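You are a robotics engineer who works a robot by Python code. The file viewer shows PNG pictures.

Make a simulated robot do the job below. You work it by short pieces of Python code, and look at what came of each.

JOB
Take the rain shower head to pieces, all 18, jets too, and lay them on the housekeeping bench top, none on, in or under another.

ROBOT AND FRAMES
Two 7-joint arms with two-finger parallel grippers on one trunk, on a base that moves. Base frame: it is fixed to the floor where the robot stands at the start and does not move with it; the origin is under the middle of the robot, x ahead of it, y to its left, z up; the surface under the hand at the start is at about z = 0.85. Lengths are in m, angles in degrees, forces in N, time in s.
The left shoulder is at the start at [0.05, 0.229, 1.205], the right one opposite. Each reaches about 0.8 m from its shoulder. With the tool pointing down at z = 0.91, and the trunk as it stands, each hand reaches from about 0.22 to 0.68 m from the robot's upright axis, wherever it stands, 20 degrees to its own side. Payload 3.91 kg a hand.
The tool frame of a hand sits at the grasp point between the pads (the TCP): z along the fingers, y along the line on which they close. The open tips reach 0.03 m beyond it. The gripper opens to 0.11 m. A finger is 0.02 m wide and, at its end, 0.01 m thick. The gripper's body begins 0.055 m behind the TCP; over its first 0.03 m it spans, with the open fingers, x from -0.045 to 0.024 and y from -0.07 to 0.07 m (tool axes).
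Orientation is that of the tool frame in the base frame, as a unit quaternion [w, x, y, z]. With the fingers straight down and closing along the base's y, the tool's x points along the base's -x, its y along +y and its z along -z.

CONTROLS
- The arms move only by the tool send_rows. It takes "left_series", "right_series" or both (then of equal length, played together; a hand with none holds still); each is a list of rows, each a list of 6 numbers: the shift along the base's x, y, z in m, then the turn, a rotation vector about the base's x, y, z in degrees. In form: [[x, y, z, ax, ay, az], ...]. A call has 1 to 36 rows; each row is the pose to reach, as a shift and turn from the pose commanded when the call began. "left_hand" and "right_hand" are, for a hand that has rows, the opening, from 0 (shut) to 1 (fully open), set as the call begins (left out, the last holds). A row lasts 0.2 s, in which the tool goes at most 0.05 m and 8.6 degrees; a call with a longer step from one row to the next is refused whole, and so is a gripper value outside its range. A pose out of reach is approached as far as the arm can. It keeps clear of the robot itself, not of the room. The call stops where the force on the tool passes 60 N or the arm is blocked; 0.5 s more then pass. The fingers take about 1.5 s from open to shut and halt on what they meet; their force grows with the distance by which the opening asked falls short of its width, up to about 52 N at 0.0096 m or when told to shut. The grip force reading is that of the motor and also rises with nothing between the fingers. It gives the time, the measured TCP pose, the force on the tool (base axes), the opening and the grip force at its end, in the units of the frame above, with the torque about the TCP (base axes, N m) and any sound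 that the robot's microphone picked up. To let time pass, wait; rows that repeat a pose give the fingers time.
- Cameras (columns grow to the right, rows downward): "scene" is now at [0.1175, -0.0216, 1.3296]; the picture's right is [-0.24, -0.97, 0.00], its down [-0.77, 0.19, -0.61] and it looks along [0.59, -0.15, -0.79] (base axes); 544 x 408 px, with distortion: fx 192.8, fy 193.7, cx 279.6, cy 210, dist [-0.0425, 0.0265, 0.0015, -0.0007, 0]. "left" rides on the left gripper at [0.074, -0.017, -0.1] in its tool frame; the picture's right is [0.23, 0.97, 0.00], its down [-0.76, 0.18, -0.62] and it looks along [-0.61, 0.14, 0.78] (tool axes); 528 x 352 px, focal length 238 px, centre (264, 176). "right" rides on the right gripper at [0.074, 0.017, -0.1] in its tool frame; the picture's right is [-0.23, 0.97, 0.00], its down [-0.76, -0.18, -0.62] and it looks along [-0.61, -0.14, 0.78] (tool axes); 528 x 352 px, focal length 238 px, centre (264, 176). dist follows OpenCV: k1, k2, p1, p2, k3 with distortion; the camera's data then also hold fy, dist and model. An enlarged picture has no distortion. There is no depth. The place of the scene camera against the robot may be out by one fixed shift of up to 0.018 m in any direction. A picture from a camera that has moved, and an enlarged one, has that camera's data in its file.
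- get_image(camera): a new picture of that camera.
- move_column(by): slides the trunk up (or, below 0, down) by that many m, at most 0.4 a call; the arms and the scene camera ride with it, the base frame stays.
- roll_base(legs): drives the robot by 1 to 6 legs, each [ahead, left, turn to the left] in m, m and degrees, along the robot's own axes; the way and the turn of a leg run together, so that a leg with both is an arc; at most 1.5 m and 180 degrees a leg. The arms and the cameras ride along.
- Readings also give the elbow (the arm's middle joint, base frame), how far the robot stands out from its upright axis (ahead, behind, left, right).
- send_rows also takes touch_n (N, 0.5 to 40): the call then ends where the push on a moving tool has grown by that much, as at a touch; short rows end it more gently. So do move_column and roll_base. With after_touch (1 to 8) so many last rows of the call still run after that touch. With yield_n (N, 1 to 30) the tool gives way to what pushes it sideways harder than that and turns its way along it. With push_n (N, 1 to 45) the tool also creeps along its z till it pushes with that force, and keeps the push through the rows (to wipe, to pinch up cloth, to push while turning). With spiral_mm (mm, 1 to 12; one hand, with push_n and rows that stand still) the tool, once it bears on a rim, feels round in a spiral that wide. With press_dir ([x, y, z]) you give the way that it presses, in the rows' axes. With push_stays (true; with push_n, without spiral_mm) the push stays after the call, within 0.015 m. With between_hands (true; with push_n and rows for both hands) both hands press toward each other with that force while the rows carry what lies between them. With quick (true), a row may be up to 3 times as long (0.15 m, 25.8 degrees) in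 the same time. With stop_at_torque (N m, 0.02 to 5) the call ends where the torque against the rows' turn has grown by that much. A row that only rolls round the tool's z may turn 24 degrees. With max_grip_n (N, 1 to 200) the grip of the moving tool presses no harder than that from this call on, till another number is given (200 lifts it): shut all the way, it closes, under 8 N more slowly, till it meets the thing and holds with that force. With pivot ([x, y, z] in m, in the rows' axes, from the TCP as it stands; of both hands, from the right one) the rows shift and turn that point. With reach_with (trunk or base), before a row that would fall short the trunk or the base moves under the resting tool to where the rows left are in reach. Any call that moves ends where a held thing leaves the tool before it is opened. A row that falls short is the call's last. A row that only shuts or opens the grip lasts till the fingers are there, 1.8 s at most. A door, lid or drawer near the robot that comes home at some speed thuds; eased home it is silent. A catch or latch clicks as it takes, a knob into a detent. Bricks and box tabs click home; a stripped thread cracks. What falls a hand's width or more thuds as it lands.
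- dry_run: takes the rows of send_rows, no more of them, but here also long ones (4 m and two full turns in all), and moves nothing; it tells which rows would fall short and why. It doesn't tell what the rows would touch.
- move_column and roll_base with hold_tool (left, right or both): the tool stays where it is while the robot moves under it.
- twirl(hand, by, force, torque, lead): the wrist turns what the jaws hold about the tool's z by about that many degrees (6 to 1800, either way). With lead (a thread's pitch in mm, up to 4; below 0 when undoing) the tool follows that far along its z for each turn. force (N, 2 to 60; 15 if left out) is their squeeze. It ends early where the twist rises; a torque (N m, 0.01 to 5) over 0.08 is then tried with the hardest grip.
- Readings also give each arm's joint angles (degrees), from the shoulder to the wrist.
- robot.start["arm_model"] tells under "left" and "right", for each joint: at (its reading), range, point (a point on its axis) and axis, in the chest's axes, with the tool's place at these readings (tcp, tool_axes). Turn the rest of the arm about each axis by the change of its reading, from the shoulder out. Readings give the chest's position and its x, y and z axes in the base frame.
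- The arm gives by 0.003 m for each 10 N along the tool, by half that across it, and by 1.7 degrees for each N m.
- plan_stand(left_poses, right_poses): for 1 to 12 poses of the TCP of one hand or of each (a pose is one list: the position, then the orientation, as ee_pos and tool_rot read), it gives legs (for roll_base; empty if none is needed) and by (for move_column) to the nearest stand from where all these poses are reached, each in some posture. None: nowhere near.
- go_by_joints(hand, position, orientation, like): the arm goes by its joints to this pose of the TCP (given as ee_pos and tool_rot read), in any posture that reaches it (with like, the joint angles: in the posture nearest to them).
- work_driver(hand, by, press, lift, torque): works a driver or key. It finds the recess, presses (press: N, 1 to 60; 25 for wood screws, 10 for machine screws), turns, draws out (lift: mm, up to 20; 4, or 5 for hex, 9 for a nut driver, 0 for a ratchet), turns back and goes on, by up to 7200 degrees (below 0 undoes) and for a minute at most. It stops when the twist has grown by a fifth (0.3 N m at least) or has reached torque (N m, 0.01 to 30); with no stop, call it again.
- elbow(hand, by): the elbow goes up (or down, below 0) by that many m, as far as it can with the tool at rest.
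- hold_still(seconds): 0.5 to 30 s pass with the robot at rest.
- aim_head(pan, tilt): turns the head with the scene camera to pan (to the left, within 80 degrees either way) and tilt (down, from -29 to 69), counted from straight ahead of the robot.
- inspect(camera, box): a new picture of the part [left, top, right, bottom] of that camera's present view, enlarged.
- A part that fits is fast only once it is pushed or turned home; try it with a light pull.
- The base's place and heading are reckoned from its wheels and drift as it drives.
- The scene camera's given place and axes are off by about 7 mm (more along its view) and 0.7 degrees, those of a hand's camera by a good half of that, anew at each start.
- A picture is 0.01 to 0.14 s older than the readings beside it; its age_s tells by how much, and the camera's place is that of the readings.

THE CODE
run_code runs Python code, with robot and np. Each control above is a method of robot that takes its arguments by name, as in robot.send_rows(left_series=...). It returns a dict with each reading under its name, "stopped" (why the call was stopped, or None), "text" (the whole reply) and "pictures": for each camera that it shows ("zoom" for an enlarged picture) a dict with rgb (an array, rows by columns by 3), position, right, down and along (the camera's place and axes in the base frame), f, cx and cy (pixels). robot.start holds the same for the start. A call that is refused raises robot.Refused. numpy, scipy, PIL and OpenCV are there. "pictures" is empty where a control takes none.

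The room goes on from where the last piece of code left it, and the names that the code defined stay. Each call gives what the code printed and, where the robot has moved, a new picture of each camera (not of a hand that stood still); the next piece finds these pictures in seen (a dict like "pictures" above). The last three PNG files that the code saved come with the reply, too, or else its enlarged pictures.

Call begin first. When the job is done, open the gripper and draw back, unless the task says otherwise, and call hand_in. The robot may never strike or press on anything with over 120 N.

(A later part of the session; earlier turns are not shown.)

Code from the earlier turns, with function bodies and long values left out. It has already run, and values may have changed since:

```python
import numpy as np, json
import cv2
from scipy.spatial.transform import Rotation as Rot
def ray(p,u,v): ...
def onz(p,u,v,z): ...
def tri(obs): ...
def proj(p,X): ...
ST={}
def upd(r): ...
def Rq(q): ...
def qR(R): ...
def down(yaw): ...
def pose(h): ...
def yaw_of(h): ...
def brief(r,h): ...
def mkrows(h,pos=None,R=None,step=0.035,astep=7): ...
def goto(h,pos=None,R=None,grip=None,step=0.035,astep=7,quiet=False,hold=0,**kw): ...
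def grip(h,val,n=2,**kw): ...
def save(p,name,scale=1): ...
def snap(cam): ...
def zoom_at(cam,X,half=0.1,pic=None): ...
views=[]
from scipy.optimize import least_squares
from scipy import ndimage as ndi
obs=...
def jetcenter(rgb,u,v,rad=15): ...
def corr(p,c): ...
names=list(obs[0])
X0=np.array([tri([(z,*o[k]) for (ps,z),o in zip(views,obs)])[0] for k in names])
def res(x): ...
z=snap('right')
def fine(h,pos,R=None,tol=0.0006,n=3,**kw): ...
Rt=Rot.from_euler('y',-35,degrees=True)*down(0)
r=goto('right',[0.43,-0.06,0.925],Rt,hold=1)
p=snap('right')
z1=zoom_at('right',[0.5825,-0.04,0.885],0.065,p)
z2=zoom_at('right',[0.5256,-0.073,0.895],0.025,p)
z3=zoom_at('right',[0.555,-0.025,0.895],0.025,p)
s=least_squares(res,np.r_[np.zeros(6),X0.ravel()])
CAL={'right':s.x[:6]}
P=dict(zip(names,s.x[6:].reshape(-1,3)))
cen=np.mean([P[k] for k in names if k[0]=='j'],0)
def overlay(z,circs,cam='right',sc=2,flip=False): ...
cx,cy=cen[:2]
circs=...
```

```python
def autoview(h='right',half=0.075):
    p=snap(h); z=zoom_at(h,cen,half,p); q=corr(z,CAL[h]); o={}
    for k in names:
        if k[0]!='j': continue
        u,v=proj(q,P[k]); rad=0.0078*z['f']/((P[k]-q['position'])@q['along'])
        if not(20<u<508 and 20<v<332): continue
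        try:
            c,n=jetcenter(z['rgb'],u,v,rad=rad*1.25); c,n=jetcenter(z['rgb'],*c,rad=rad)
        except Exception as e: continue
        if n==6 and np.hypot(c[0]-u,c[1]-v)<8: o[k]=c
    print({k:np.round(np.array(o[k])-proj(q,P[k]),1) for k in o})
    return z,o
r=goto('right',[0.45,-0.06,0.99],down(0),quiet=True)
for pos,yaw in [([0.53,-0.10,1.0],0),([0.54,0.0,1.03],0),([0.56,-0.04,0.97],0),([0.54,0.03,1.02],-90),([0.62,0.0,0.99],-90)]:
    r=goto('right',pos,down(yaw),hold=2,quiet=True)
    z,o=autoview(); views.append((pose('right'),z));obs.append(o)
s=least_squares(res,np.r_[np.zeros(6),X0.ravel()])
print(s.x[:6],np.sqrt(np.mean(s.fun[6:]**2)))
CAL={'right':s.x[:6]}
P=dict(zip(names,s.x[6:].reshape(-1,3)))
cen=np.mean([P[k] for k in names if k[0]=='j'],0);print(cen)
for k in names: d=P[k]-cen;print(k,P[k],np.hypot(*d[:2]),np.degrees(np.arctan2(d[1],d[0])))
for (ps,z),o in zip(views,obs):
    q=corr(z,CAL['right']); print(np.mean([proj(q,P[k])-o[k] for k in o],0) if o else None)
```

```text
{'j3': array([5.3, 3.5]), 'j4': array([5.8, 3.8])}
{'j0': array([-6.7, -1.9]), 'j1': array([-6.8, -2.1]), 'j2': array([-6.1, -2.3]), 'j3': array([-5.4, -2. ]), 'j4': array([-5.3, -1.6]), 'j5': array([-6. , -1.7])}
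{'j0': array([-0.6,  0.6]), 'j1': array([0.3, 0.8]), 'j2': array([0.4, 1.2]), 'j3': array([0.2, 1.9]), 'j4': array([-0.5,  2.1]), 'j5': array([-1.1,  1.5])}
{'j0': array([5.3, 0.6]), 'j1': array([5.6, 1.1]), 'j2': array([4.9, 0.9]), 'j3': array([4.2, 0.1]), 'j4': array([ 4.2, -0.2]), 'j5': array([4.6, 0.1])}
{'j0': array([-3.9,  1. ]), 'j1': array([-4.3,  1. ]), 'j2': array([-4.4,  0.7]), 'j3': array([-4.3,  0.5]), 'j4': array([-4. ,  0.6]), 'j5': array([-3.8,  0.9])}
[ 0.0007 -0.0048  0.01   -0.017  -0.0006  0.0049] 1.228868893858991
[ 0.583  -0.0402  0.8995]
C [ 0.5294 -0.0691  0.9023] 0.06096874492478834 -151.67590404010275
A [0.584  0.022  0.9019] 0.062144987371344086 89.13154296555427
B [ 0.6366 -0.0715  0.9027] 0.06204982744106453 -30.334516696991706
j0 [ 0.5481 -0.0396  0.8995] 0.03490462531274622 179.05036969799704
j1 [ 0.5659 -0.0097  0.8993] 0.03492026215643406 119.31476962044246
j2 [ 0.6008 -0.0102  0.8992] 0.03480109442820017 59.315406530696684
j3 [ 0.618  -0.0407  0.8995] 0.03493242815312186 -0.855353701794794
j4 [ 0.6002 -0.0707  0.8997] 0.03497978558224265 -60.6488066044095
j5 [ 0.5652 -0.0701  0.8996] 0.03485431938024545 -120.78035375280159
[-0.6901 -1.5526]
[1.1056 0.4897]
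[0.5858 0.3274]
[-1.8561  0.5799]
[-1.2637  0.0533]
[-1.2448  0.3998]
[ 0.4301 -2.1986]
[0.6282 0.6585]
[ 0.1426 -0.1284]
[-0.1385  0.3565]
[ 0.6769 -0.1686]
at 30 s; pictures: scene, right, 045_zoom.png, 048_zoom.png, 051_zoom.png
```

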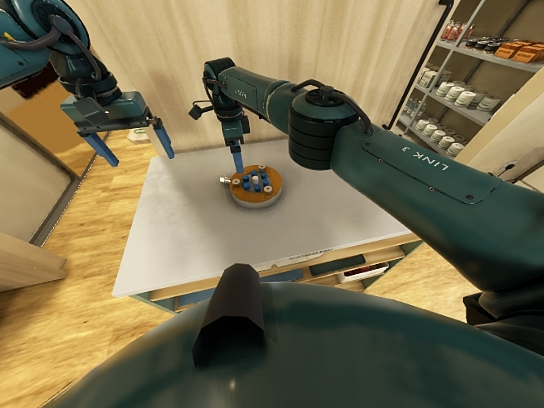

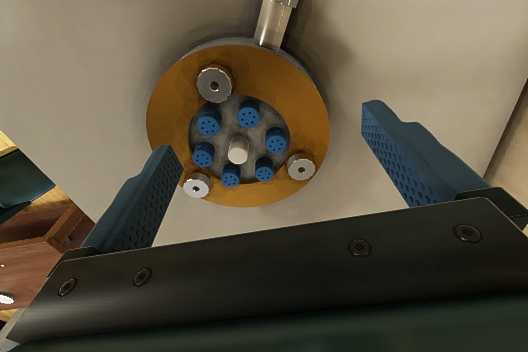

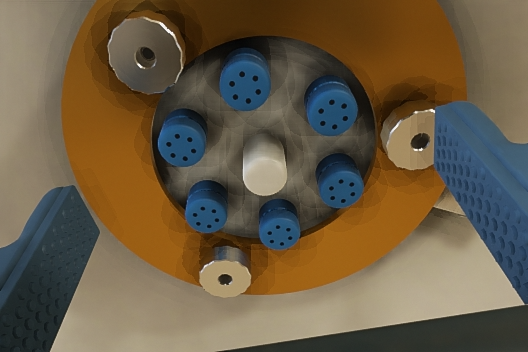

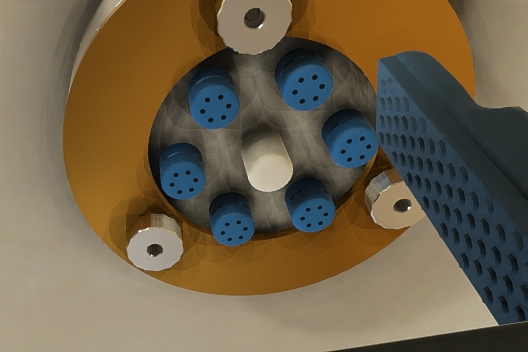

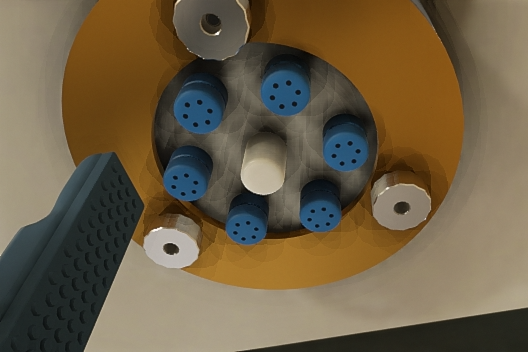

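```python
r=goto('right',[cen[0],cen[1]-0.073,0.98],down(-90),grip=0.0,hold=6)
r=goto('right',[cen[0],cen[1]-0.073,0.935],down(-90),quiet=True); fine('right',[cen[0],cen[1]-0.073,0.935],down(-90))
r=goto('right',[cen[0],cen[1]-0.073,0.905],down(-90),step=0.002,touch_n=2.5)
r=goto('right',[cen[0],cen[1]-0.073,0.955],down(-90),quiet=True)
r=goto('right',[P['C'][0],P['C'][1],0.955],down(-90),quiet=True);fine('right',[P['C'][0],P['C'][1],0.95],down(-90))
r=goto('right',[P['C'][0],P['C'][1],0.925],down(-90),step=0.002,touch_n=2.5)
z=zoom_at('right',P['C'],0.03)
r=goto('right',[P['C'][0],P['C'][1],0.965],down(-90),quiet=True)
```

```text
[right] t=32.6 stop=None pos=[ 0.5827 -0.1123  0.9814] ypr=[-89.8   0.2  -0. ] F=[0.9, 0.7, -0.1] T=[0.02, 0.05, -0.01] w=0.0001 g=36.2 j=[87.5, 17.6, -91.9, 60.9, -90.7, 86.6, -46.8]
   > right joints allow a turn about the tool's z of: [220.0, -120.0]
fine right [ 0.582  -0.1134  0.9363] [-89.7  -0.3  -0.2]
[right] t=37.7 stop=stopped in row 10 (right hand): the force on the tool changed by as much as was asked; the commanded pose now lies on the row's line, as far along as the tool got pos=[ 0.5842 -0.1116  0.9195] ypr=[-89.9  -0.1  -0.1] F=[1.0, 0.7, -0.9] T=[0.02, -0.01, -0.01] w=0.0001 g=35.3 j=[81.8, 16.0, -93.9, 57.5, -93.5, 80.6, -48.1]
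   > right joints allow a turn about the tool's z of: [220.0, -120.0]
   > stopped in row 10 (right hand): the force on the tool changed by as much as was asked; the commanded pose now lies on the row's line, as far along as the tool got
fine right [ 0.5283 -0.0695  0.949 ] [-90.   -0.1  -0.1]
[right] t=43.5 stop=stopped in row 11 (right hand): the force on the tool changed by as much as was asked; the commanded pose now lies on the row's line, as far along as the tool got pos=[ 0.5305 -0.0669  0.9357] ypr=[-90.   -0.2  -0.2] F=[-0.5, 0.8, -0.2] T=[-0.01, 0.03, -0.01] w=0.0001 g=35.9 j=[83.1, 17.6, -94.2, 73.4, -94.8, 82.2, -33.6]
   > right joints allow a turn about the tool's z of: [210.0, -130.0]
   > stopped in row 11 (right hand): the force on the tool changed by as much as was asked; the commanded pose now lies on the row's line, as far along as the tool got
at 44 s; pictures: scene, right, 066_zoom.png
```

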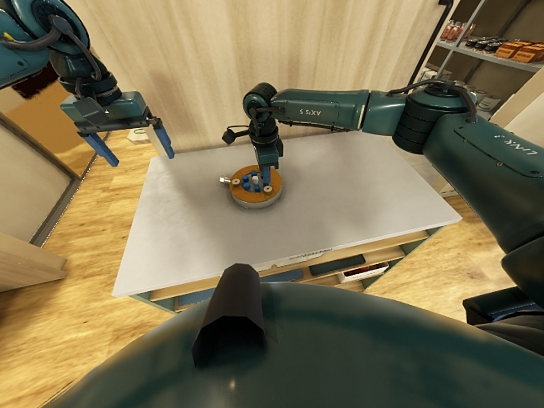

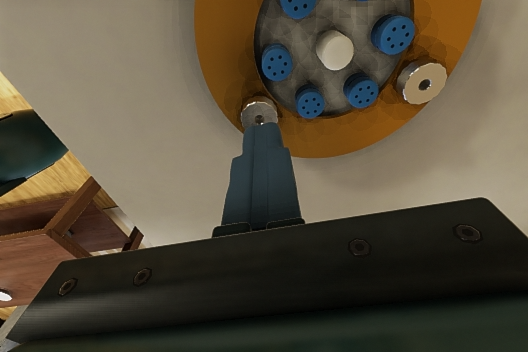

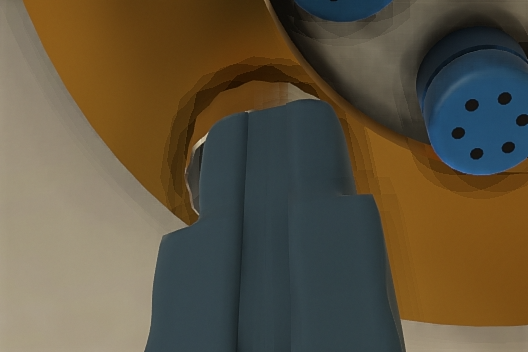

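```python
def corr(p,c):
    M=np.c_[p['right'],p['down'],p['along']]
    U,_,Vt=np.linalg.svd(M);M=U@Vt
    M2=M@Rot.from_rotvec(c[3:6]).as_matrix()
    q=dict(p);q['position']=np.array(p['position'])+M@c[:3]
    q['right'],q['down'],q['along']=M2.T
    if len(c)>6: q['f']=p['f']*(1+c[6])
    return q
pz=snap('right'); z=zoom_at('right',[0.56,-0.05,0.9],0.07,pz)
def fit(fs=0.02):
    nv=len(views)
    def res2(x):
        c=x[:7];X=x[7:7+27].reshape(-1,3);E=x[34:].reshape(-1,6)
        out=[c[:3]/0.004,c[3:6]/0.007,[c[6]/fs],[(X[names.index('C')][2]-0.9047)/0.0005],(E[:,:3]/0.0003).ravel(),(E[:,3:]/0.001).ravel()]
        for (ps,z),o,e in zip(views,obs,E):
            q=corr(z,c+np.r_[e,0])
            for k,xx in zip(names,X):
                if k in o: out.append((proj(q,xx)-o[k])/(0.3 if k[0]=='j' else 1.0))
        return np.concatenate(out)
    s=least_squares(res2,np.r_[np.zeros(7),X0.ravel(),np.zeros(6*nv)],x_scale=0.001)
    print('cal',s.x[:7],'cost',s.cost,len(s.fun))
    P=dict(zip(names,s.x[7:34].reshape(-1,3)))
    cen=np.mean([P[k] for k in names if k[0]=='j'],0);print(cen)
    for k in names: d=P[k]-cen;print(k,P[k],round(np.hypot(*d[:2]),4),round(np.degrees(np.arctan2(d[1],d[0])),1))
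    return s.x[:7],P,cen
_=fit(0.0001)
c,P,cen=fit(0.03);CAL['right']=c
```

```text
cal [ 0.0003 -0.0012  0.0073 -0.0076  0.0006  0.0069  0.    ] cost 40.64396331501716 210
[ 0.5831 -0.0402  0.9016]
C [ 0.5289 -0.0697  0.9044] 0.0617 -151.4
A [0.5841 0.0221 0.9042] 0.0623 89.1
B [ 0.6366 -0.0718  0.9045] 0.0622 -30.6
j0 [ 0.5481 -0.0397  0.9016] 0.035 179.2
j1 [ 0.566  -0.0097  0.9015] 0.035 119.2
j2 [ 0.601  -0.0101  0.9016] 0.035 59.2
j3 [ 0.6181 -0.0407  0.9017] 0.035 -0.8
j4 [ 0.6001 -0.0707  0.9017] 0.035 -60.8
j5 [ 0.5652 -0.0702  0.9017] 0.035 -120.8
cal [ 0.0003 -0.0012  0.0071 -0.0075  0.0008  0.0069  0.0016] cost 40.60224833414152 210
[ 0.5831 -0.0402  0.9017]
C [ 0.5289 -0.0697  0.9044] 0.0617 -151.4
A [0.5841 0.0221 0.9042] 0.0623 89.1
B [ 0.6366 -0.0718  0.9045] 0.0622 -30.6
j0 [ 0.5481 -0.0397  0.9016] 0.035 179.2
j1 [ 0.566  -0.0097  0.9015] 0.035 119.2
j2 [ 0.601  -0.0101  0.9016] 0.035 59.2
j3 [ 0.618  -0.0407  0.9017] 0.035 -0.8
j4 [ 0.6001 -0.0707  0.9017] 0.035 -60.8
j5 [ 0.5652 -0.0702  0.9017] 0.035 -120.8
at 44 s; pictures: 070_zoom.png
```

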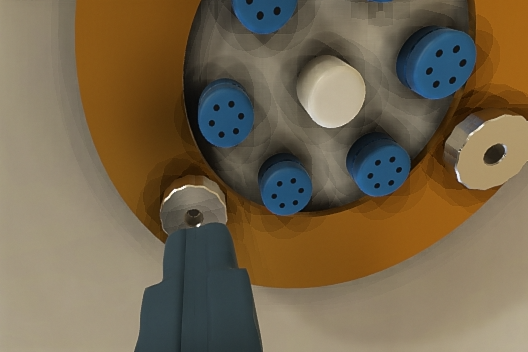

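```python
cx,cy=cen[:2]
def at(k,z): return [P[k][0],P[k][1],z]
circs=[([cx,cy,0.8885],0.083),([cx,cy,0.8885],0.048),([cx,cy,0.85],0.083),(at('C',0.9045),0.012),(at('C',0.893),0.012),(at('j0',0.9016),0.0085),(at('j0',0.893),0.0085),(at('j0',0.8845),0.0085),([cx,cy,0.909],0.009)]
save(overlay(z1,circs,flip=True),'a.png');save(overlay(z3,circs,flip=True),'b.png');save(overlay(views[2][1],circs),'c.png')
```

```text
at 44 s; pictures: a.png, b.png, c.png
```

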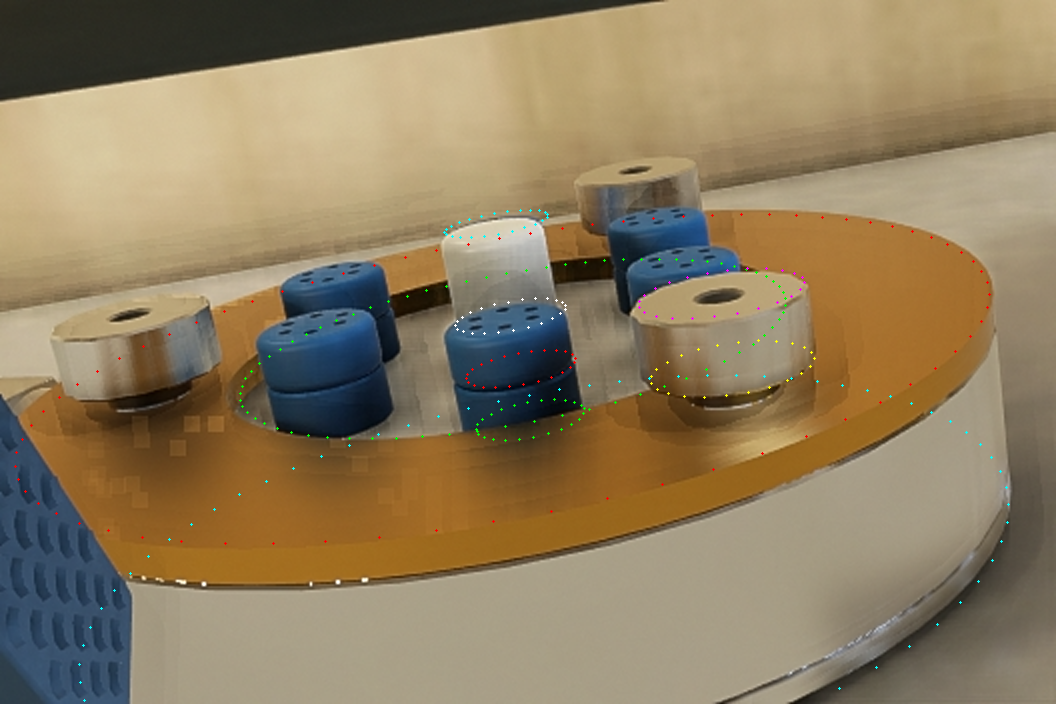

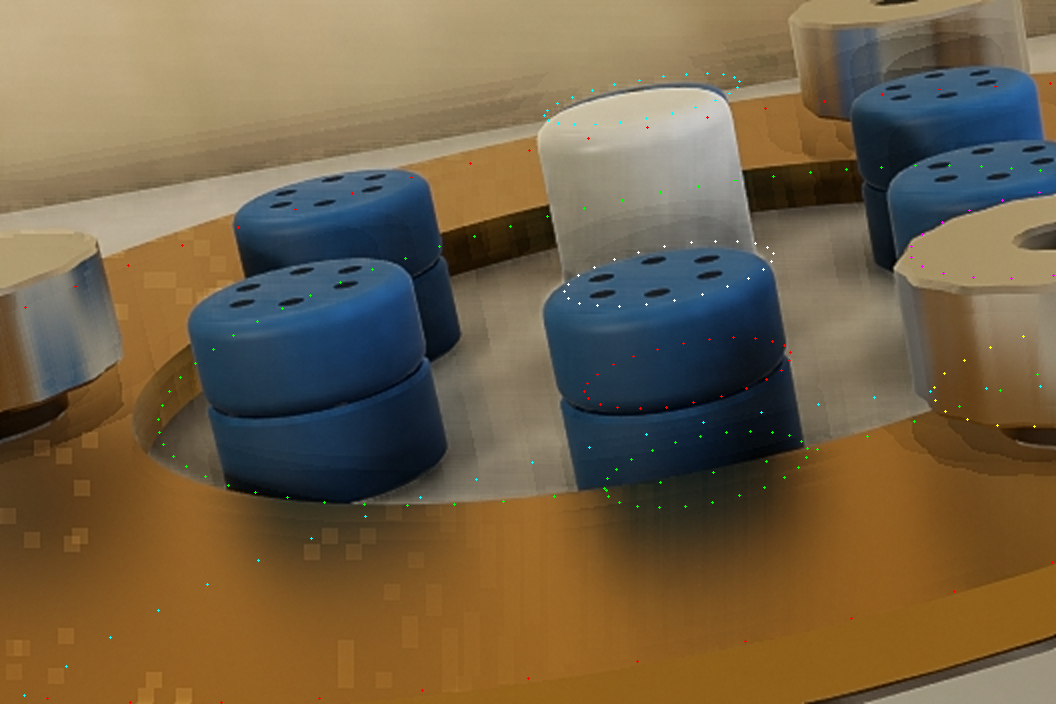

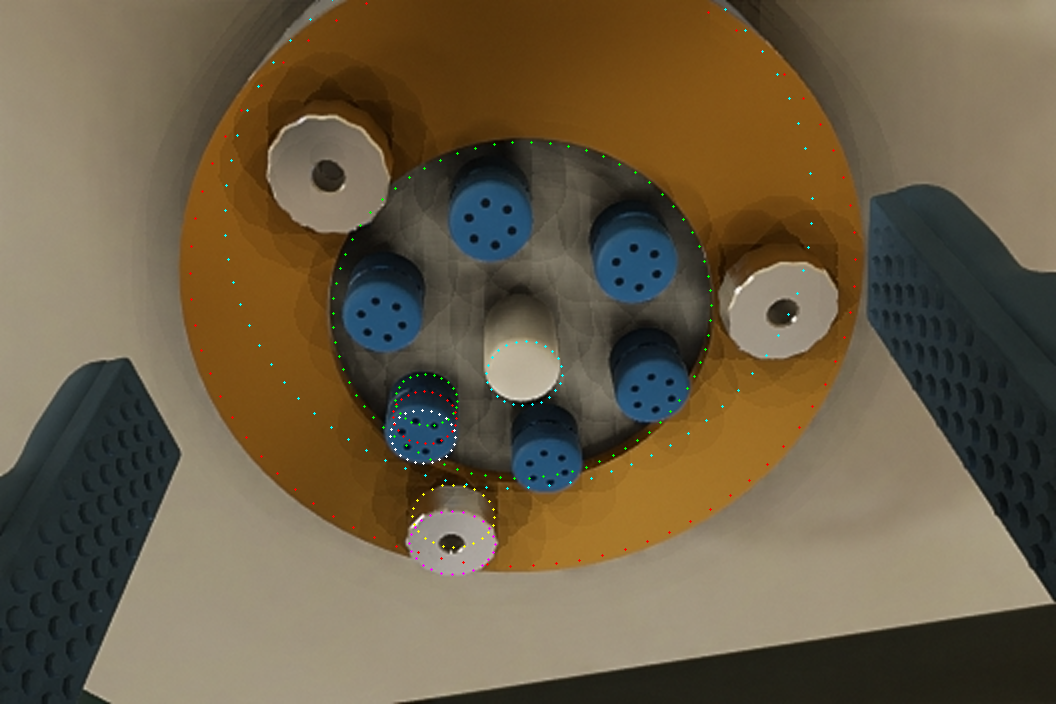

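```python
TIP=0.031
W=lambda w: float(np.clip(w/0.11,0,1))
j=P['j0']
r=goto('right',[j[0],j[1],0.965],down(-90),grip=W(0.026),hold=2)
r=goto('right',[j[0],j[1],0.940],down(-90),step=0.01,quiet=True)
fine('right',[j[0],j[1],0.939],down(-90))
r=goto('right',[j[0],j[1],0.894+TIP],down(-90),step=0.003,touch_n=3)
fine('right',[j[0],j[1],0.894+TIP],down(-90),touch_n=3)
z=zoom_at('right',j,0.03)
```

```text
[right] t=45.2 stop=None pos=[ 0.5468 -0.0388  0.9654] ypr=[-90.   -0.4   0.2] F=[0.2, 0.2, -0.6] T=[-0.01, -0.01, 0.05] w=0.026 g=0.0 j=[85.7, 11.7, -92.2, 66.1, -92.6, 85.1, -35.4]
   > right joints allow a turn about the tool's z of: [210.0, -130.0]
fine right [ 0.5493 -0.0397  0.9377] [-90.   -0.2  -0.2]
[right] t=48.6 stop=stopped in row 3 (right hand): the force on the tool changed by as much as was asked; the commanded pose now lies on the row's line, as far along as the tool got pos=[ 0.5492 -0.0396  0.9377] ypr=[-90.   -0.3  -0.2] F=[0.0, -0.6, -0.1] T=[-0.02, -0.05, 0.0] w=0.026 g=0.1 j=[83.3, 10.7, -93.6, 64.0, -94.2, 82.8, -36.2]
   > right joints allow a turn about the tool's z of: [210.0, -130.0]
   > stopped in row 3 (right hand): the force on the tool changed by as much as was asked; the commanded pose now lies on the row's line, as far along as the tool got
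[right] t=49.5 stop=stopped in row 1 (right hand): the force on the tool changed by as much as was asked; the commanded pose now lies on the row's line, as far along as the tool got pos=[ 0.5493 -0.0397  0.9377] ypr=[-90.   -0.2  -0.2] F=[-1.1, 0.7, 1.0] T=[-0.01, 0.02, 0.06] w=0.026 g=0.0 j=[83.3, 10.7, -93.5, 64.0, -94.2, 82.8, -36.2]
   > right joints allow a turn about the tool's z of: [210.0, -130.0]
   > stopped in row 1 (right hand): the force on the tool changed by as much as was asked; the commanded pose now lies on the row's line, as far along as the tool got
fine right [ 0.5493 -0.0397  0.9377] [-90.   -0.2  -0.2]
at 50 s; pictures: scene, right, 079_zoom.png
```

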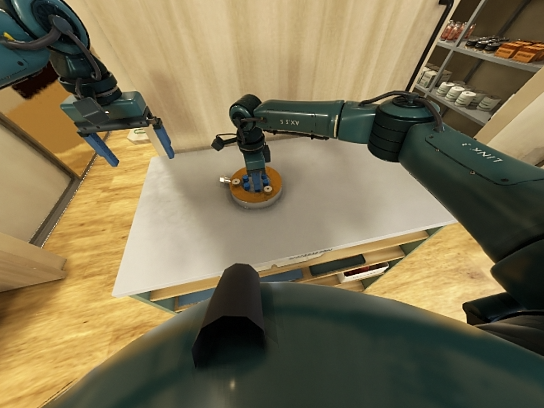

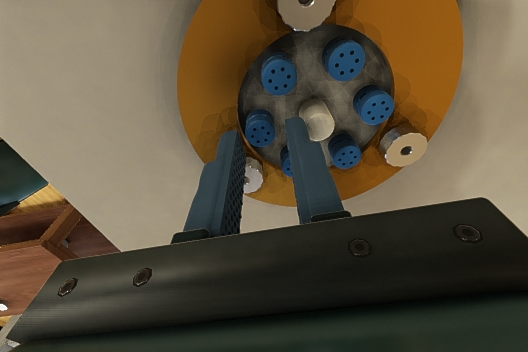

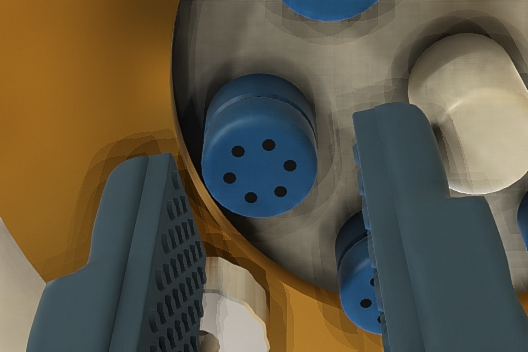

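```python
def overlay_pts(z,groups,cam='right',sc=2,base=None):
    q=corr(z,CAL[cam]) if cam in CAL else z
    im=cv2.resize(z['rgb'],None,fx=sc,fy=sc,interpolation=cv2.INTER_CUBIC) if base is None else base
    cols=[(255,0,0),(0,255,0),(0,255,255),(255,0,255),(255,255,0),(255,255,255)]
    for i,g in enumerate(groups):
        pts=np.array([(proj(q,x)+.5)*sc-.5 for x in g]).round().astype(np.int32)
        cv2.polylines(im,[pts],True,cols[i%6],1)
    return im
def fingers(h,t=0.01,zt=0.03):
    p,R=pose(h);w=ST[h+'_width']/2
    return [[p+R.apply([x,s*y,zt]) for x,y in [(0.01,w),(0.01,w+t),(-0.01,w+t),(-0.01,w)]] for s in(1,-1)]
im=overlay(z,[(at('j0',0.9016),0.009),([cx,cy,0.908],0.009)])
save(overlay_pts(z,fingers('right'),base=im),'a.png')
```

```text
at 50 s; pictures: a.png
```

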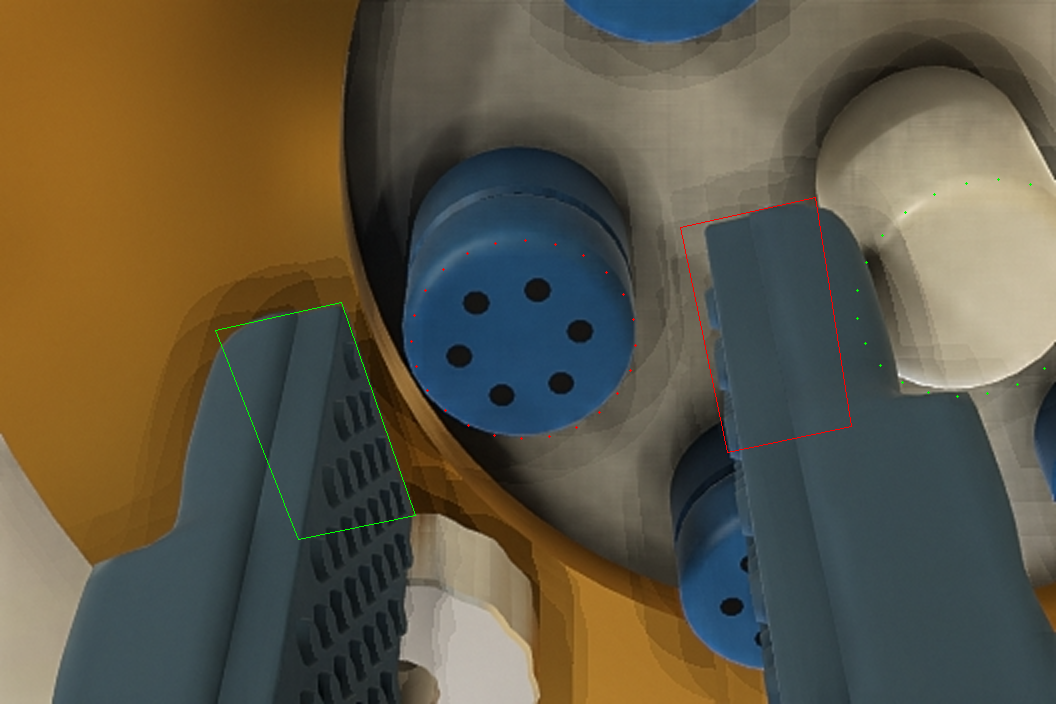

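```python
r=goto('right',[j[0]-0.001,j[1],0.943],down(-90),grip=W(0.0225),hold=2)
fine('right',[j[0]-0.001,j[1],0.941],down(-90))
r=goto('right',[j[0]-0.001,j[1],0.894+TIP],down(-90),step=0.003,touch_n=3)
z=zoom_at('right',j,0.03)
```

```text
[right] t=50.2 stop=None pos=[ 0.5451 -0.0402  0.9429] ypr=[-89.8   0.    0.2] F=[0.5, 0.1, -0.1] T=[0.0, -0.01, 0.02] w=0.0231 g=0.0 j=[83.7, 11.4, -93.2, 65.3, -93.7, 83.3, -35.9]
   > right joints allow a turn about the tool's z of: [210.0, -130.0]
fine right [ 0.5467 -0.0407  0.9429] [-89.7   0.2  -0.3]
[right] t=53.2 stop=None pos=[ 0.5472 -0.0399  0.9245] ypr=[-90.3  -0.1   0.1] F=[-0.2, -0.2, 0.0] T=[-0.02, 0.0, 0.0] w=0.0231 g=0.1 j=[82.0, 10.7, -93.9, 63.7, -94.7, 81.6, -36.1]
   > right joints allow a turn about the tool's z of: [210.0, -130.0]
at 53 s; pictures: scene, right, 087_zoom.png
```

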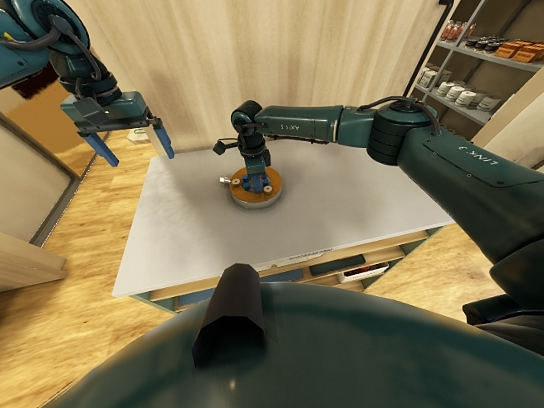

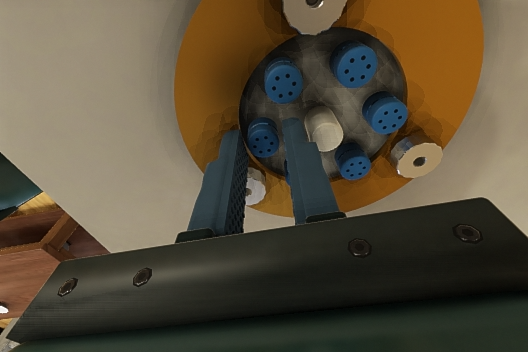

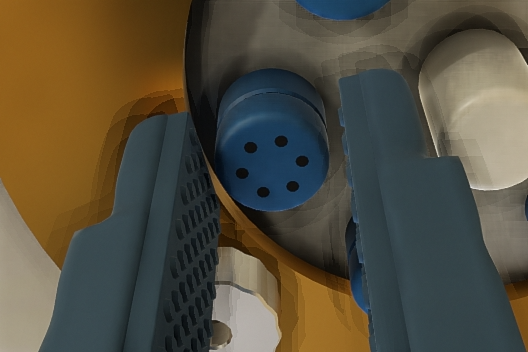

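```python
r=grip('right',0.0,n=1,max_grip_n=20)
r=upd(robot.hold_still(seconds=0.6));brief(r,'right')
p0,_=pose('right')
r=goto('right',p0+[0,0,0.012],None,step=0.001,touch_n=6)
r=upd(robot.hold_still(seconds=0.6));brief(r,'right')
z=zoom_at('right',j,0.03)
z=zoom_at('scene',j,0.03)
```

```text
[right] t=54.0 stop=None pos=[ 0.5457 -0.0392  0.9244] ypr=[-90.3  -0.1   0.1] F=[-0.6, -0.1, -0.4] T=[0.01, 0.01, -0.03] w=0.0178 g=18.9 j=[82.0, 10.7, -94.0, 63.9, -94.7, 81.6, -35.9]
   > right joints allow a turn about the tool's z of: [210.0, -130.0]
[right] t=54.6 stop=None pos=[ 0.5458 -0.0392  0.9244] ypr=[-90.3  -0.1   0.1] F=[-0.3, 0.9, 0.1] T=[-0.01, 0.02, 0.03] w=0.0178 g=19.2 j=[82.0, 10.7, -93.9, 63.9, -94.7, 81.6, -36.0]
[right] t=56.1 stop=stopped in row 5 (right hand): the force on the tool changed by as much as was asked; the commanded pose now lies on the row's line, as far along as the tool got pos=[ 0.5459 -0.0388  0.9248] ypr=[-90.3  -0.1   0.1] F=[0.6, 0.2, -1.2] T=[-0.01, 0.01, 0.03] w=0.0178 g=18.8 j=[82.0, 10.7, -93.9, 63.8, -94.6, 81.7, -36.0]
   > right joints allow a turn about the tool's z of: [210.0, -130.0]
   > heard: pop
   > stopped in row 5 (right hand): the force on the tool changed by as much as was asked; the commanded pose now lies on the row's line, as far along as the tool got
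[right] t=56.7 stop=None pos=[ 0.5467 -0.0388  0.9243] ypr=[-90.3   0.   -0. ] F=[-0.1, -2.2, -0.2] T=[-0.07, 0.04, -0.03] w=0.0178 g=19.1 j=[82.0, 10.4, -94.0, 63.5, -94.6, 81.8, -36.1]
at 57 s; pictures: scene, right, 094_zoom.png, 096_zoom.png
```

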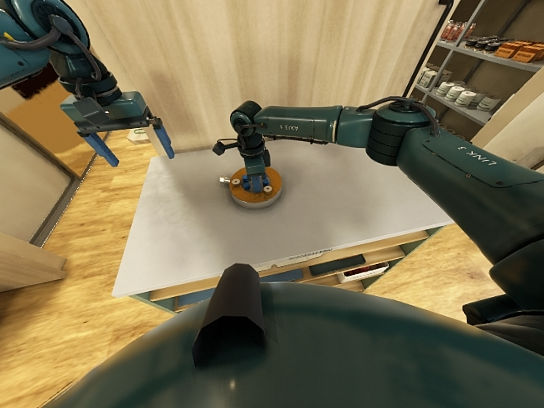

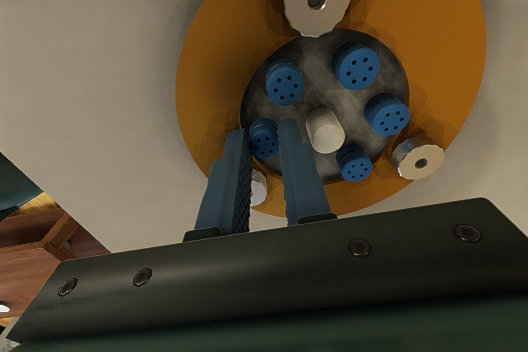

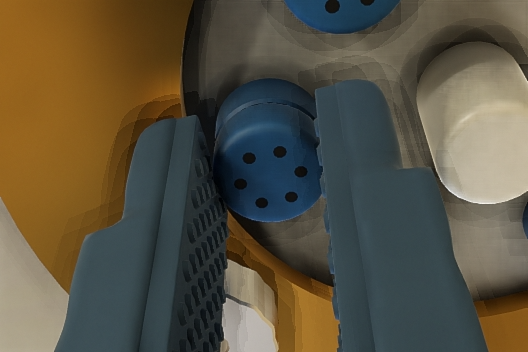

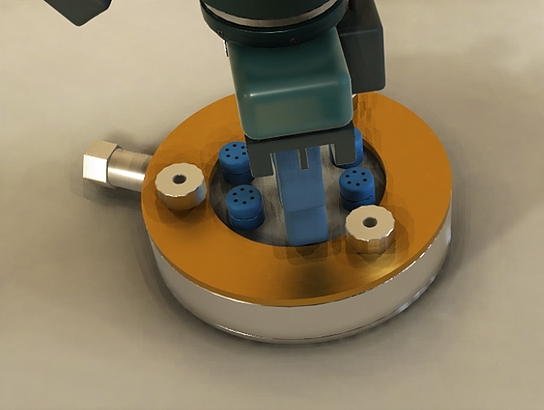

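```python
p0,_=pose('right')
r=goto('right',p0+[0,0,0.025],None,step=0.002,touch_n=8)
if not r['stopped']:
    r=goto('right',p0+[0,0,0.05],None,step=0.005,touch_n=8)
z=zoom_at('right',j+[0,0,0.01],0.05)
z=zoom_at('scene',j+[0,0,0.02],0.03)
```

```text
[right] t=59.5 stop=None pos=[ 0.5462 -0.0393  0.9505] ypr=[-90.3  -0.1   0.1] F=[0.1, 0.5, 0.3] T=[-0.03, -0.01, 0.02] w=0.0178 g=19.7 j=[84.2, 11.2, -92.9, 65.1, -93.4, 83.9, -35.6]
   > right joints allow a turn about the tool's z of: [210.0, -130.0]
[right] t=61.0 stop=None pos=[ 0.5473 -0.0386  0.9756] ypr=[-90.3  -0.1   0.1] F=[-0.6, 0.3, 0.4] T=[0.02, 0.0, -0.01] w=0.0178 g=19.1 j=[86.5, 11.4, -91.7, 65.9, -92.1, 86.3, -35.2]
   > right joints allow a turn about the tool's z of: [210.0, -130.0]
at 61 s; pictures: scene, right, 101_zoom.png, 103_zoom.png
```

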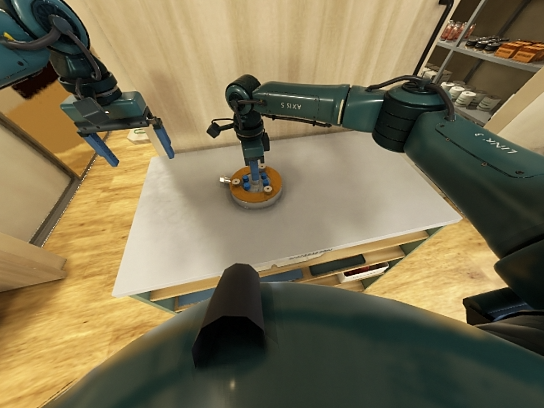

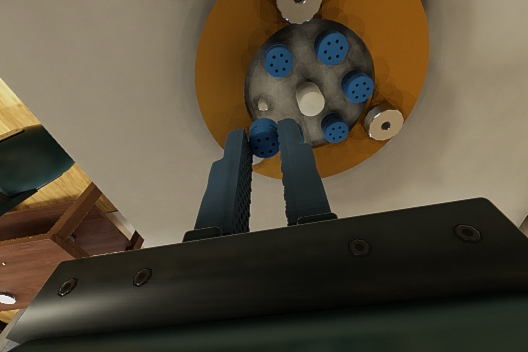

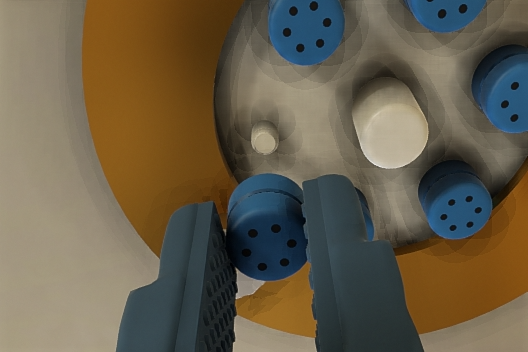

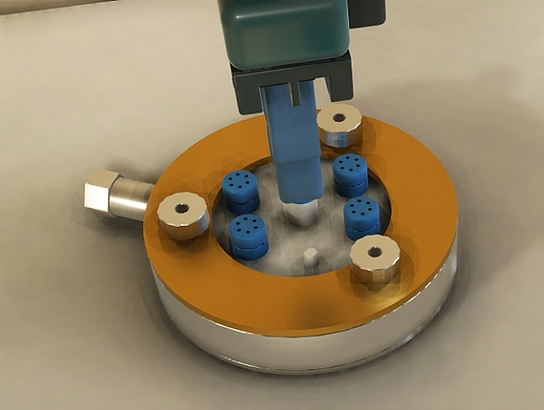

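```python
def place(h,xy,ztcp,yaw,openw,zsafe=0.975,tn=2.5,zup=None):
    p,_=pose(h)
    if p[2]<zsafe-0.005: goto(h,[p[0],p[1],zsafe],None,quiet=True)
    r=goto(h,[xy[0],xy[1],zsafe],down(yaw),quiet=True)
    if r['stopped']: return False
    r=goto(h,[xy[0],xy[1],ztcp+0.010],down(yaw),step=0.02,quiet=True,hold=1)
    if r['stopped']: return False
    p,_=pose(h)
    r=goto(h,[p[0],p[1],ztcp-0.006],None,step=0.0015,touch_n=tn,quiet=True)
    print('   touch z',pose(h)[0][2],'expected',ztcp)
    if not r['stopped'] or abs(pose(h)[0][2]-ztcp)>0.004: print('UNEXPECTED'); return False
    if openw is None: return True
    r=upd(robot.send_rows(**{h+'_series':[[0]*6]*2,h+'_hand':W(openw)}))
    p,_=pose(h)
    r=goto(h,[p[0],p[1],p[2]+0.02],None,step=0.007,quiet=True)
    r=goto(h,[p[0],p[1],zup or zsafe],None,quiet=True)
    return True
ok=place('right',[0.375,0.06],0.890,-90,0.032)
z=zoom_at('right',[0.375,0.06,0.86],0.05)
```

```text
[right] t=66.3 stop=stopped in row 9 (right hand): the force on the tool changed by as much as was asked; the commanded pose now lies on the row's line, as far along as the tool got pos=[0.3753 0.061  0.8909] ypr=[-90.2   0.   -0. ] F=[0.0, 0.3, 0.6] T=[-0.01, -0.03, 0.01] w=0.0178 g=18.9 j=[78.2, 4.5, -99.7, 92.2, -102.4, 80.0, -0.1]
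   > right joints allow a turn about the tool's z of: [190.0, -170.0]
   > stopped in row 9 (right hand): the force on the tool changed by as much as was asked; the commanded pose now lies on the row's line, as far along as the tool got
   touch z 0.8909 expected 0.89
at 69 s; pictures: scene, right, 112_zoom.png
```

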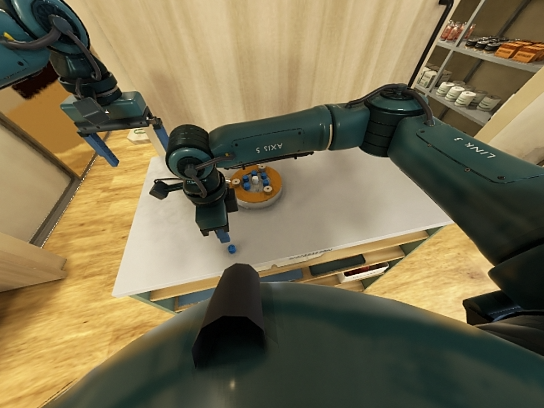

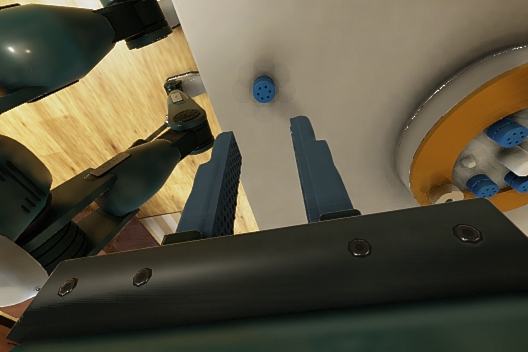

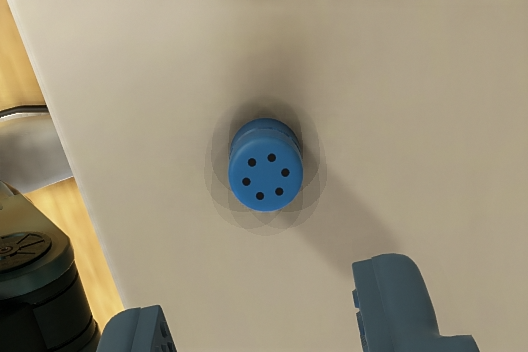

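```python
def locate_jet(h,X,half=0.04):
    z=zoom_at(h,X,half); q=corr(z,CAL[h])
    u,v=proj(q,X); dep=(X-q['position'])@q['along']; rad=0.0072*z['f']/dep
    b=z['rgb'][...,2].astype(float); k=int(rad*0.5)|1
    bh=ndi.grey_closing(b,size=(k,k))-b
    yy,xx=np.mgrid[:b.shape[0],:b.shape[1]]
    for rr in (1.25,1.0):
        m=(bh>0.3*np.median(b[(xx-u)**2+(yy-v)**2<rad**2]))&((xx-u)**2+(yy-v)**2<(rr*rad)**2)
        lab,n=ndi.label(m); s=ndi.sum(bh,lab,range(1,n+1));idx=np.argsort(-s)[:6]+1
        cs=np.array(ndi.center_of_mass(bh,lab,idx)); u,v=cs[:,1].mean(),cs[:,0].mean()
    Y=onz(q,u,v,X[2]); print('   jet seen',Y,'diff',Y-X,'holes',n)
    return Y if n>=6 and np.linalg.norm(Y-X)<0.004 else None
def pick_jet(k,yaw):
    h='right'; X=P[k].copy(); out=(X-cen);out[2]=0;out/=np.linalg.norm(out)
    r=goto(h,[X[0],X[1],0.975],down(yaw),grip=W(0.0235),quiet=True)
    r=goto(h,[X[0],X[1],0.946],down(yaw),step=0.015,quiet=True,hold=1)
    Y=locate_jet(h,X)
    if Y is None: print('not seen'); return False
    T=Y+out*0.0008-down(yaw).apply([0,0.0007,0])
    fine(h,[T[0],T[1],0.942],down(yaw),tol=0.0008,n=2)
    r=goto(h,[T[0],T[1],0.893+TIP],down(yaw),step=0.003,touch_n=3,quiet=True)
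    if r['stopped']: return False
    print('   at',pose(h)[0],'target',T)
    r=upd(robot.send_rows(right_series=[[0]*6]*2,right_hand=0.0,max_grip_n=20)); print('   w',r['right_width'],r['right_wrist_force'])
    if not 0.016<r['right_width']<0.0195: return False
    p0,_=pose(h)
    r=goto(h,p0+[0,0,0.02],None,step=0.0015,touch_n=12)
    if r['stopped']: return False
    r=goto(h,[p0[0],p0[1],0.975],None,step=0.01,quiet=True)
    return 0.016<r['right_width']<0.0195
ok=pick_jet('j5',-31);print(ok)
z=zoom_at('right',cen,0.06)
```

```text
jet seen [ 0.565  -0.0698  0.9017] diff [-0.0001  0.0005  0.    ] holes 6
fine right [ 0.5646 -0.0698  0.9419] [-30.9  -0.1   0.2]
   at [ 0.564 -0.072  0.923] target [ 0.5643 -0.071   0.9017]
   w 0.0177 [3.2, 1.4, -0.5]
[right] t=78.8 stop=None pos=[ 0.5637 -0.0717  0.9417] ypr=[-30.9  -0.2   0.2] F=[-1.2, 1.0, 0.4] T=[0.01, 0.02, -0.02] w=0.0177 g=19.5 j=[83.8, 14.1, -93.3, 63.1, -93.3, 82.6, -99.8]
   > right joints allow a turn about the tool's z of: [270.0, -70.0]
   > heard: pop
True
at 80 s; pictures: scene, right, 117_zoom.png, 125_zoom.png
```

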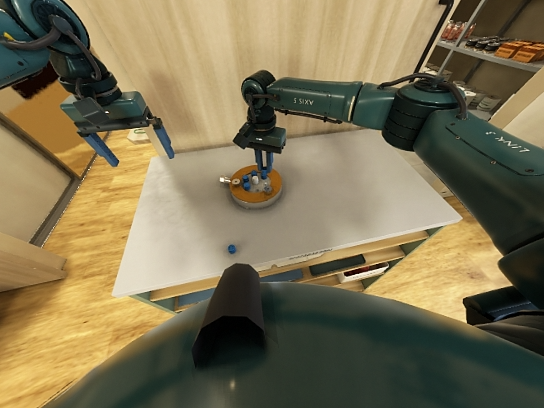

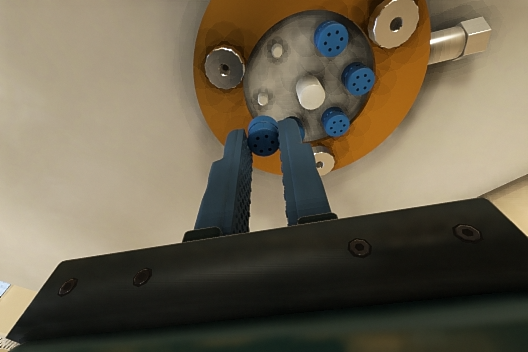

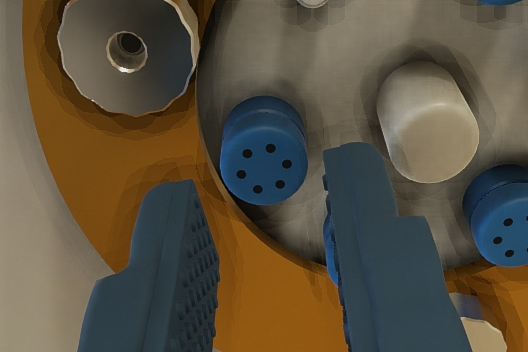

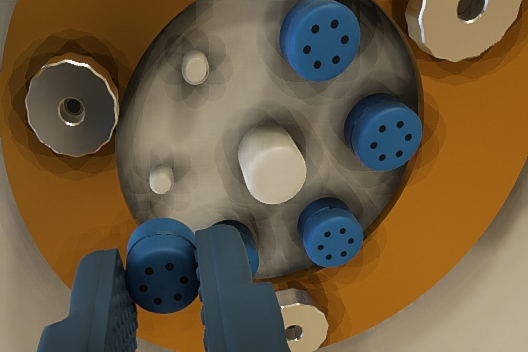

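```python
ok=place('right',[0.375,0.015],0.8895,-90,0.032)
for k,yaw,y in [('j2',-31,-0.03),('j3',-91,-0.075)]:
    if not ok: break
    ok=pick_jet(k,yaw); print(k,ok)
    if ok: ok=place('right',[0.375,y],0.890,-90,0.032)
print(ok)
```

```text
[right] t=86.4 stop=stopped in row 10 (right hand): the force on the tool changed by as much as was asked; the commanded pose now lies on the row's line, as far along as the tool got pos=[0.3746 0.0155 0.8896] ypr=[-90.2  -0.2  -0. ] F=[-1.0, 0.1, 0.3] T=[0.01, -0.04, 0.01] w=0.0177 g=16.5 j=[77.4, 12.7, -99.2, 99.3, -104.4, 80.4, -0.9]
   > right joints allow a turn about the tool's z of: [190.0, -170.0]
   > stopped in row 10 (right hand): the force on the tool changed by as much as was asked; the commanded pose now lies on the row's line, as far along as the tool got
   touch z 0.8896 expected 0.8895
   jet seen [ 0.6024 -0.009   0.9016] diff [0.0015 0.0012 0.    ] holes 6
fine right [ 0.6039 -0.0097  0.9417] [-31.2  -0.1  -0.1]
[right] t=94.6 stop=stopped in row 6 (right hand): the force on the tool changed by as much as was asked; the commanded pose now lies on the row's line, as far along as the tool got pos=[ 0.6033 -0.0089  0.9312] ypr=[-31.2  -0.1  -0.1] F=[-0.1, 0.2, 0.1] T=[-0.01, -0.02, 0.0] w=0.0241 g=0.1 j=[82.1, -7.6, -92.3, 28.4, -92.7, 82.4, -112.5]
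   > right joints allow a turn about the tool's z of: [280.0, -60.0]
   > stopped in row 6 (right hand): the force on the tool changed by as much as was asked; the commanded pose now lies on the row's line, as far along as the tool got
j2 False
False
at 95 s; pictures: scene, right, 136_zoom.png
```

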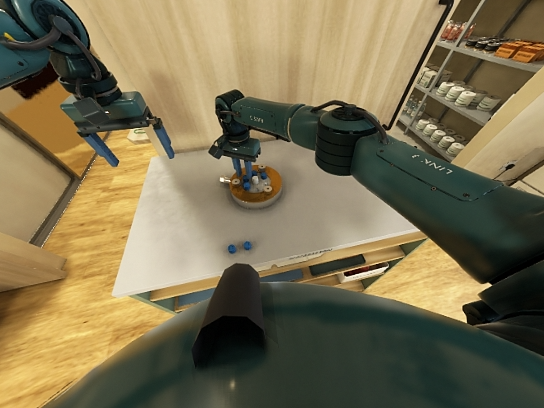

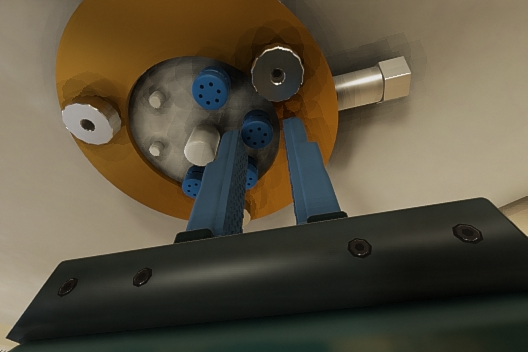

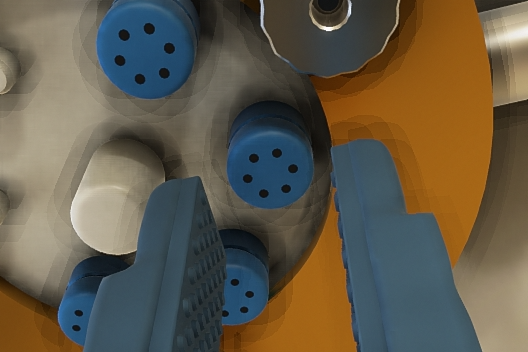

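```python
print(ST['robot x, y, heading'],ST['chest position'])
Y=locate_jet('right',P['j2'].copy())
p,R=pose('right'); print('in tool',R.inv().apply(Y-p) if Y is not None else None)
r=goto('right',p+[0,0,0.012],None,step=0.004,hold=2)
r=upd(robot.hold_still(seconds=0.5))
Y=locate_jet('right',P['j2'].copy())
Y1=locate_jet('right',P['j1'].copy())
print(ST['robot x, y, heading'],ST['chest position'])
```

```text
[-0.0021, -0.0017, -0.2] [-0.0005, -0.0008, 1.2036]
   jet seen [ 0.6008 -0.0096  0.9016] diff [-0.0002  0.0005  0.    ] holes 7
in tool [ 0.0018 -0.0019  0.0296]
[right] t=95.9 stop=None pos=[ 0.6029 -0.0087  0.941 ] ypr=[-31.2  -0.1  -0.1] F=[0.3, -0.2, 0.5] T=[-0.02, 0.0, 0.0] w=0.0241 g=0.0 j=[83.2, -6.7, -92.0, 30.4, -92.5, 83.4, -111.5]
   > right joints allow a turn about the tool's z of: [280.0, -60.0]
   jet seen [ 0.6008 -0.009   0.9016] diff [-0.0002  0.0011  0.    ] holes 6
   jet seen [ 0.5662 -0.0086  0.9015] diff [0.0002 0.0011 0.    ] holes 6
[-0.0021, -0.0017, -0.2] [-0.0003, -0.0008, 1.2037]
at 96 s; pictures: scene, right, 142_zoom.png, 146_zoom.png, 148_zoom.png
```

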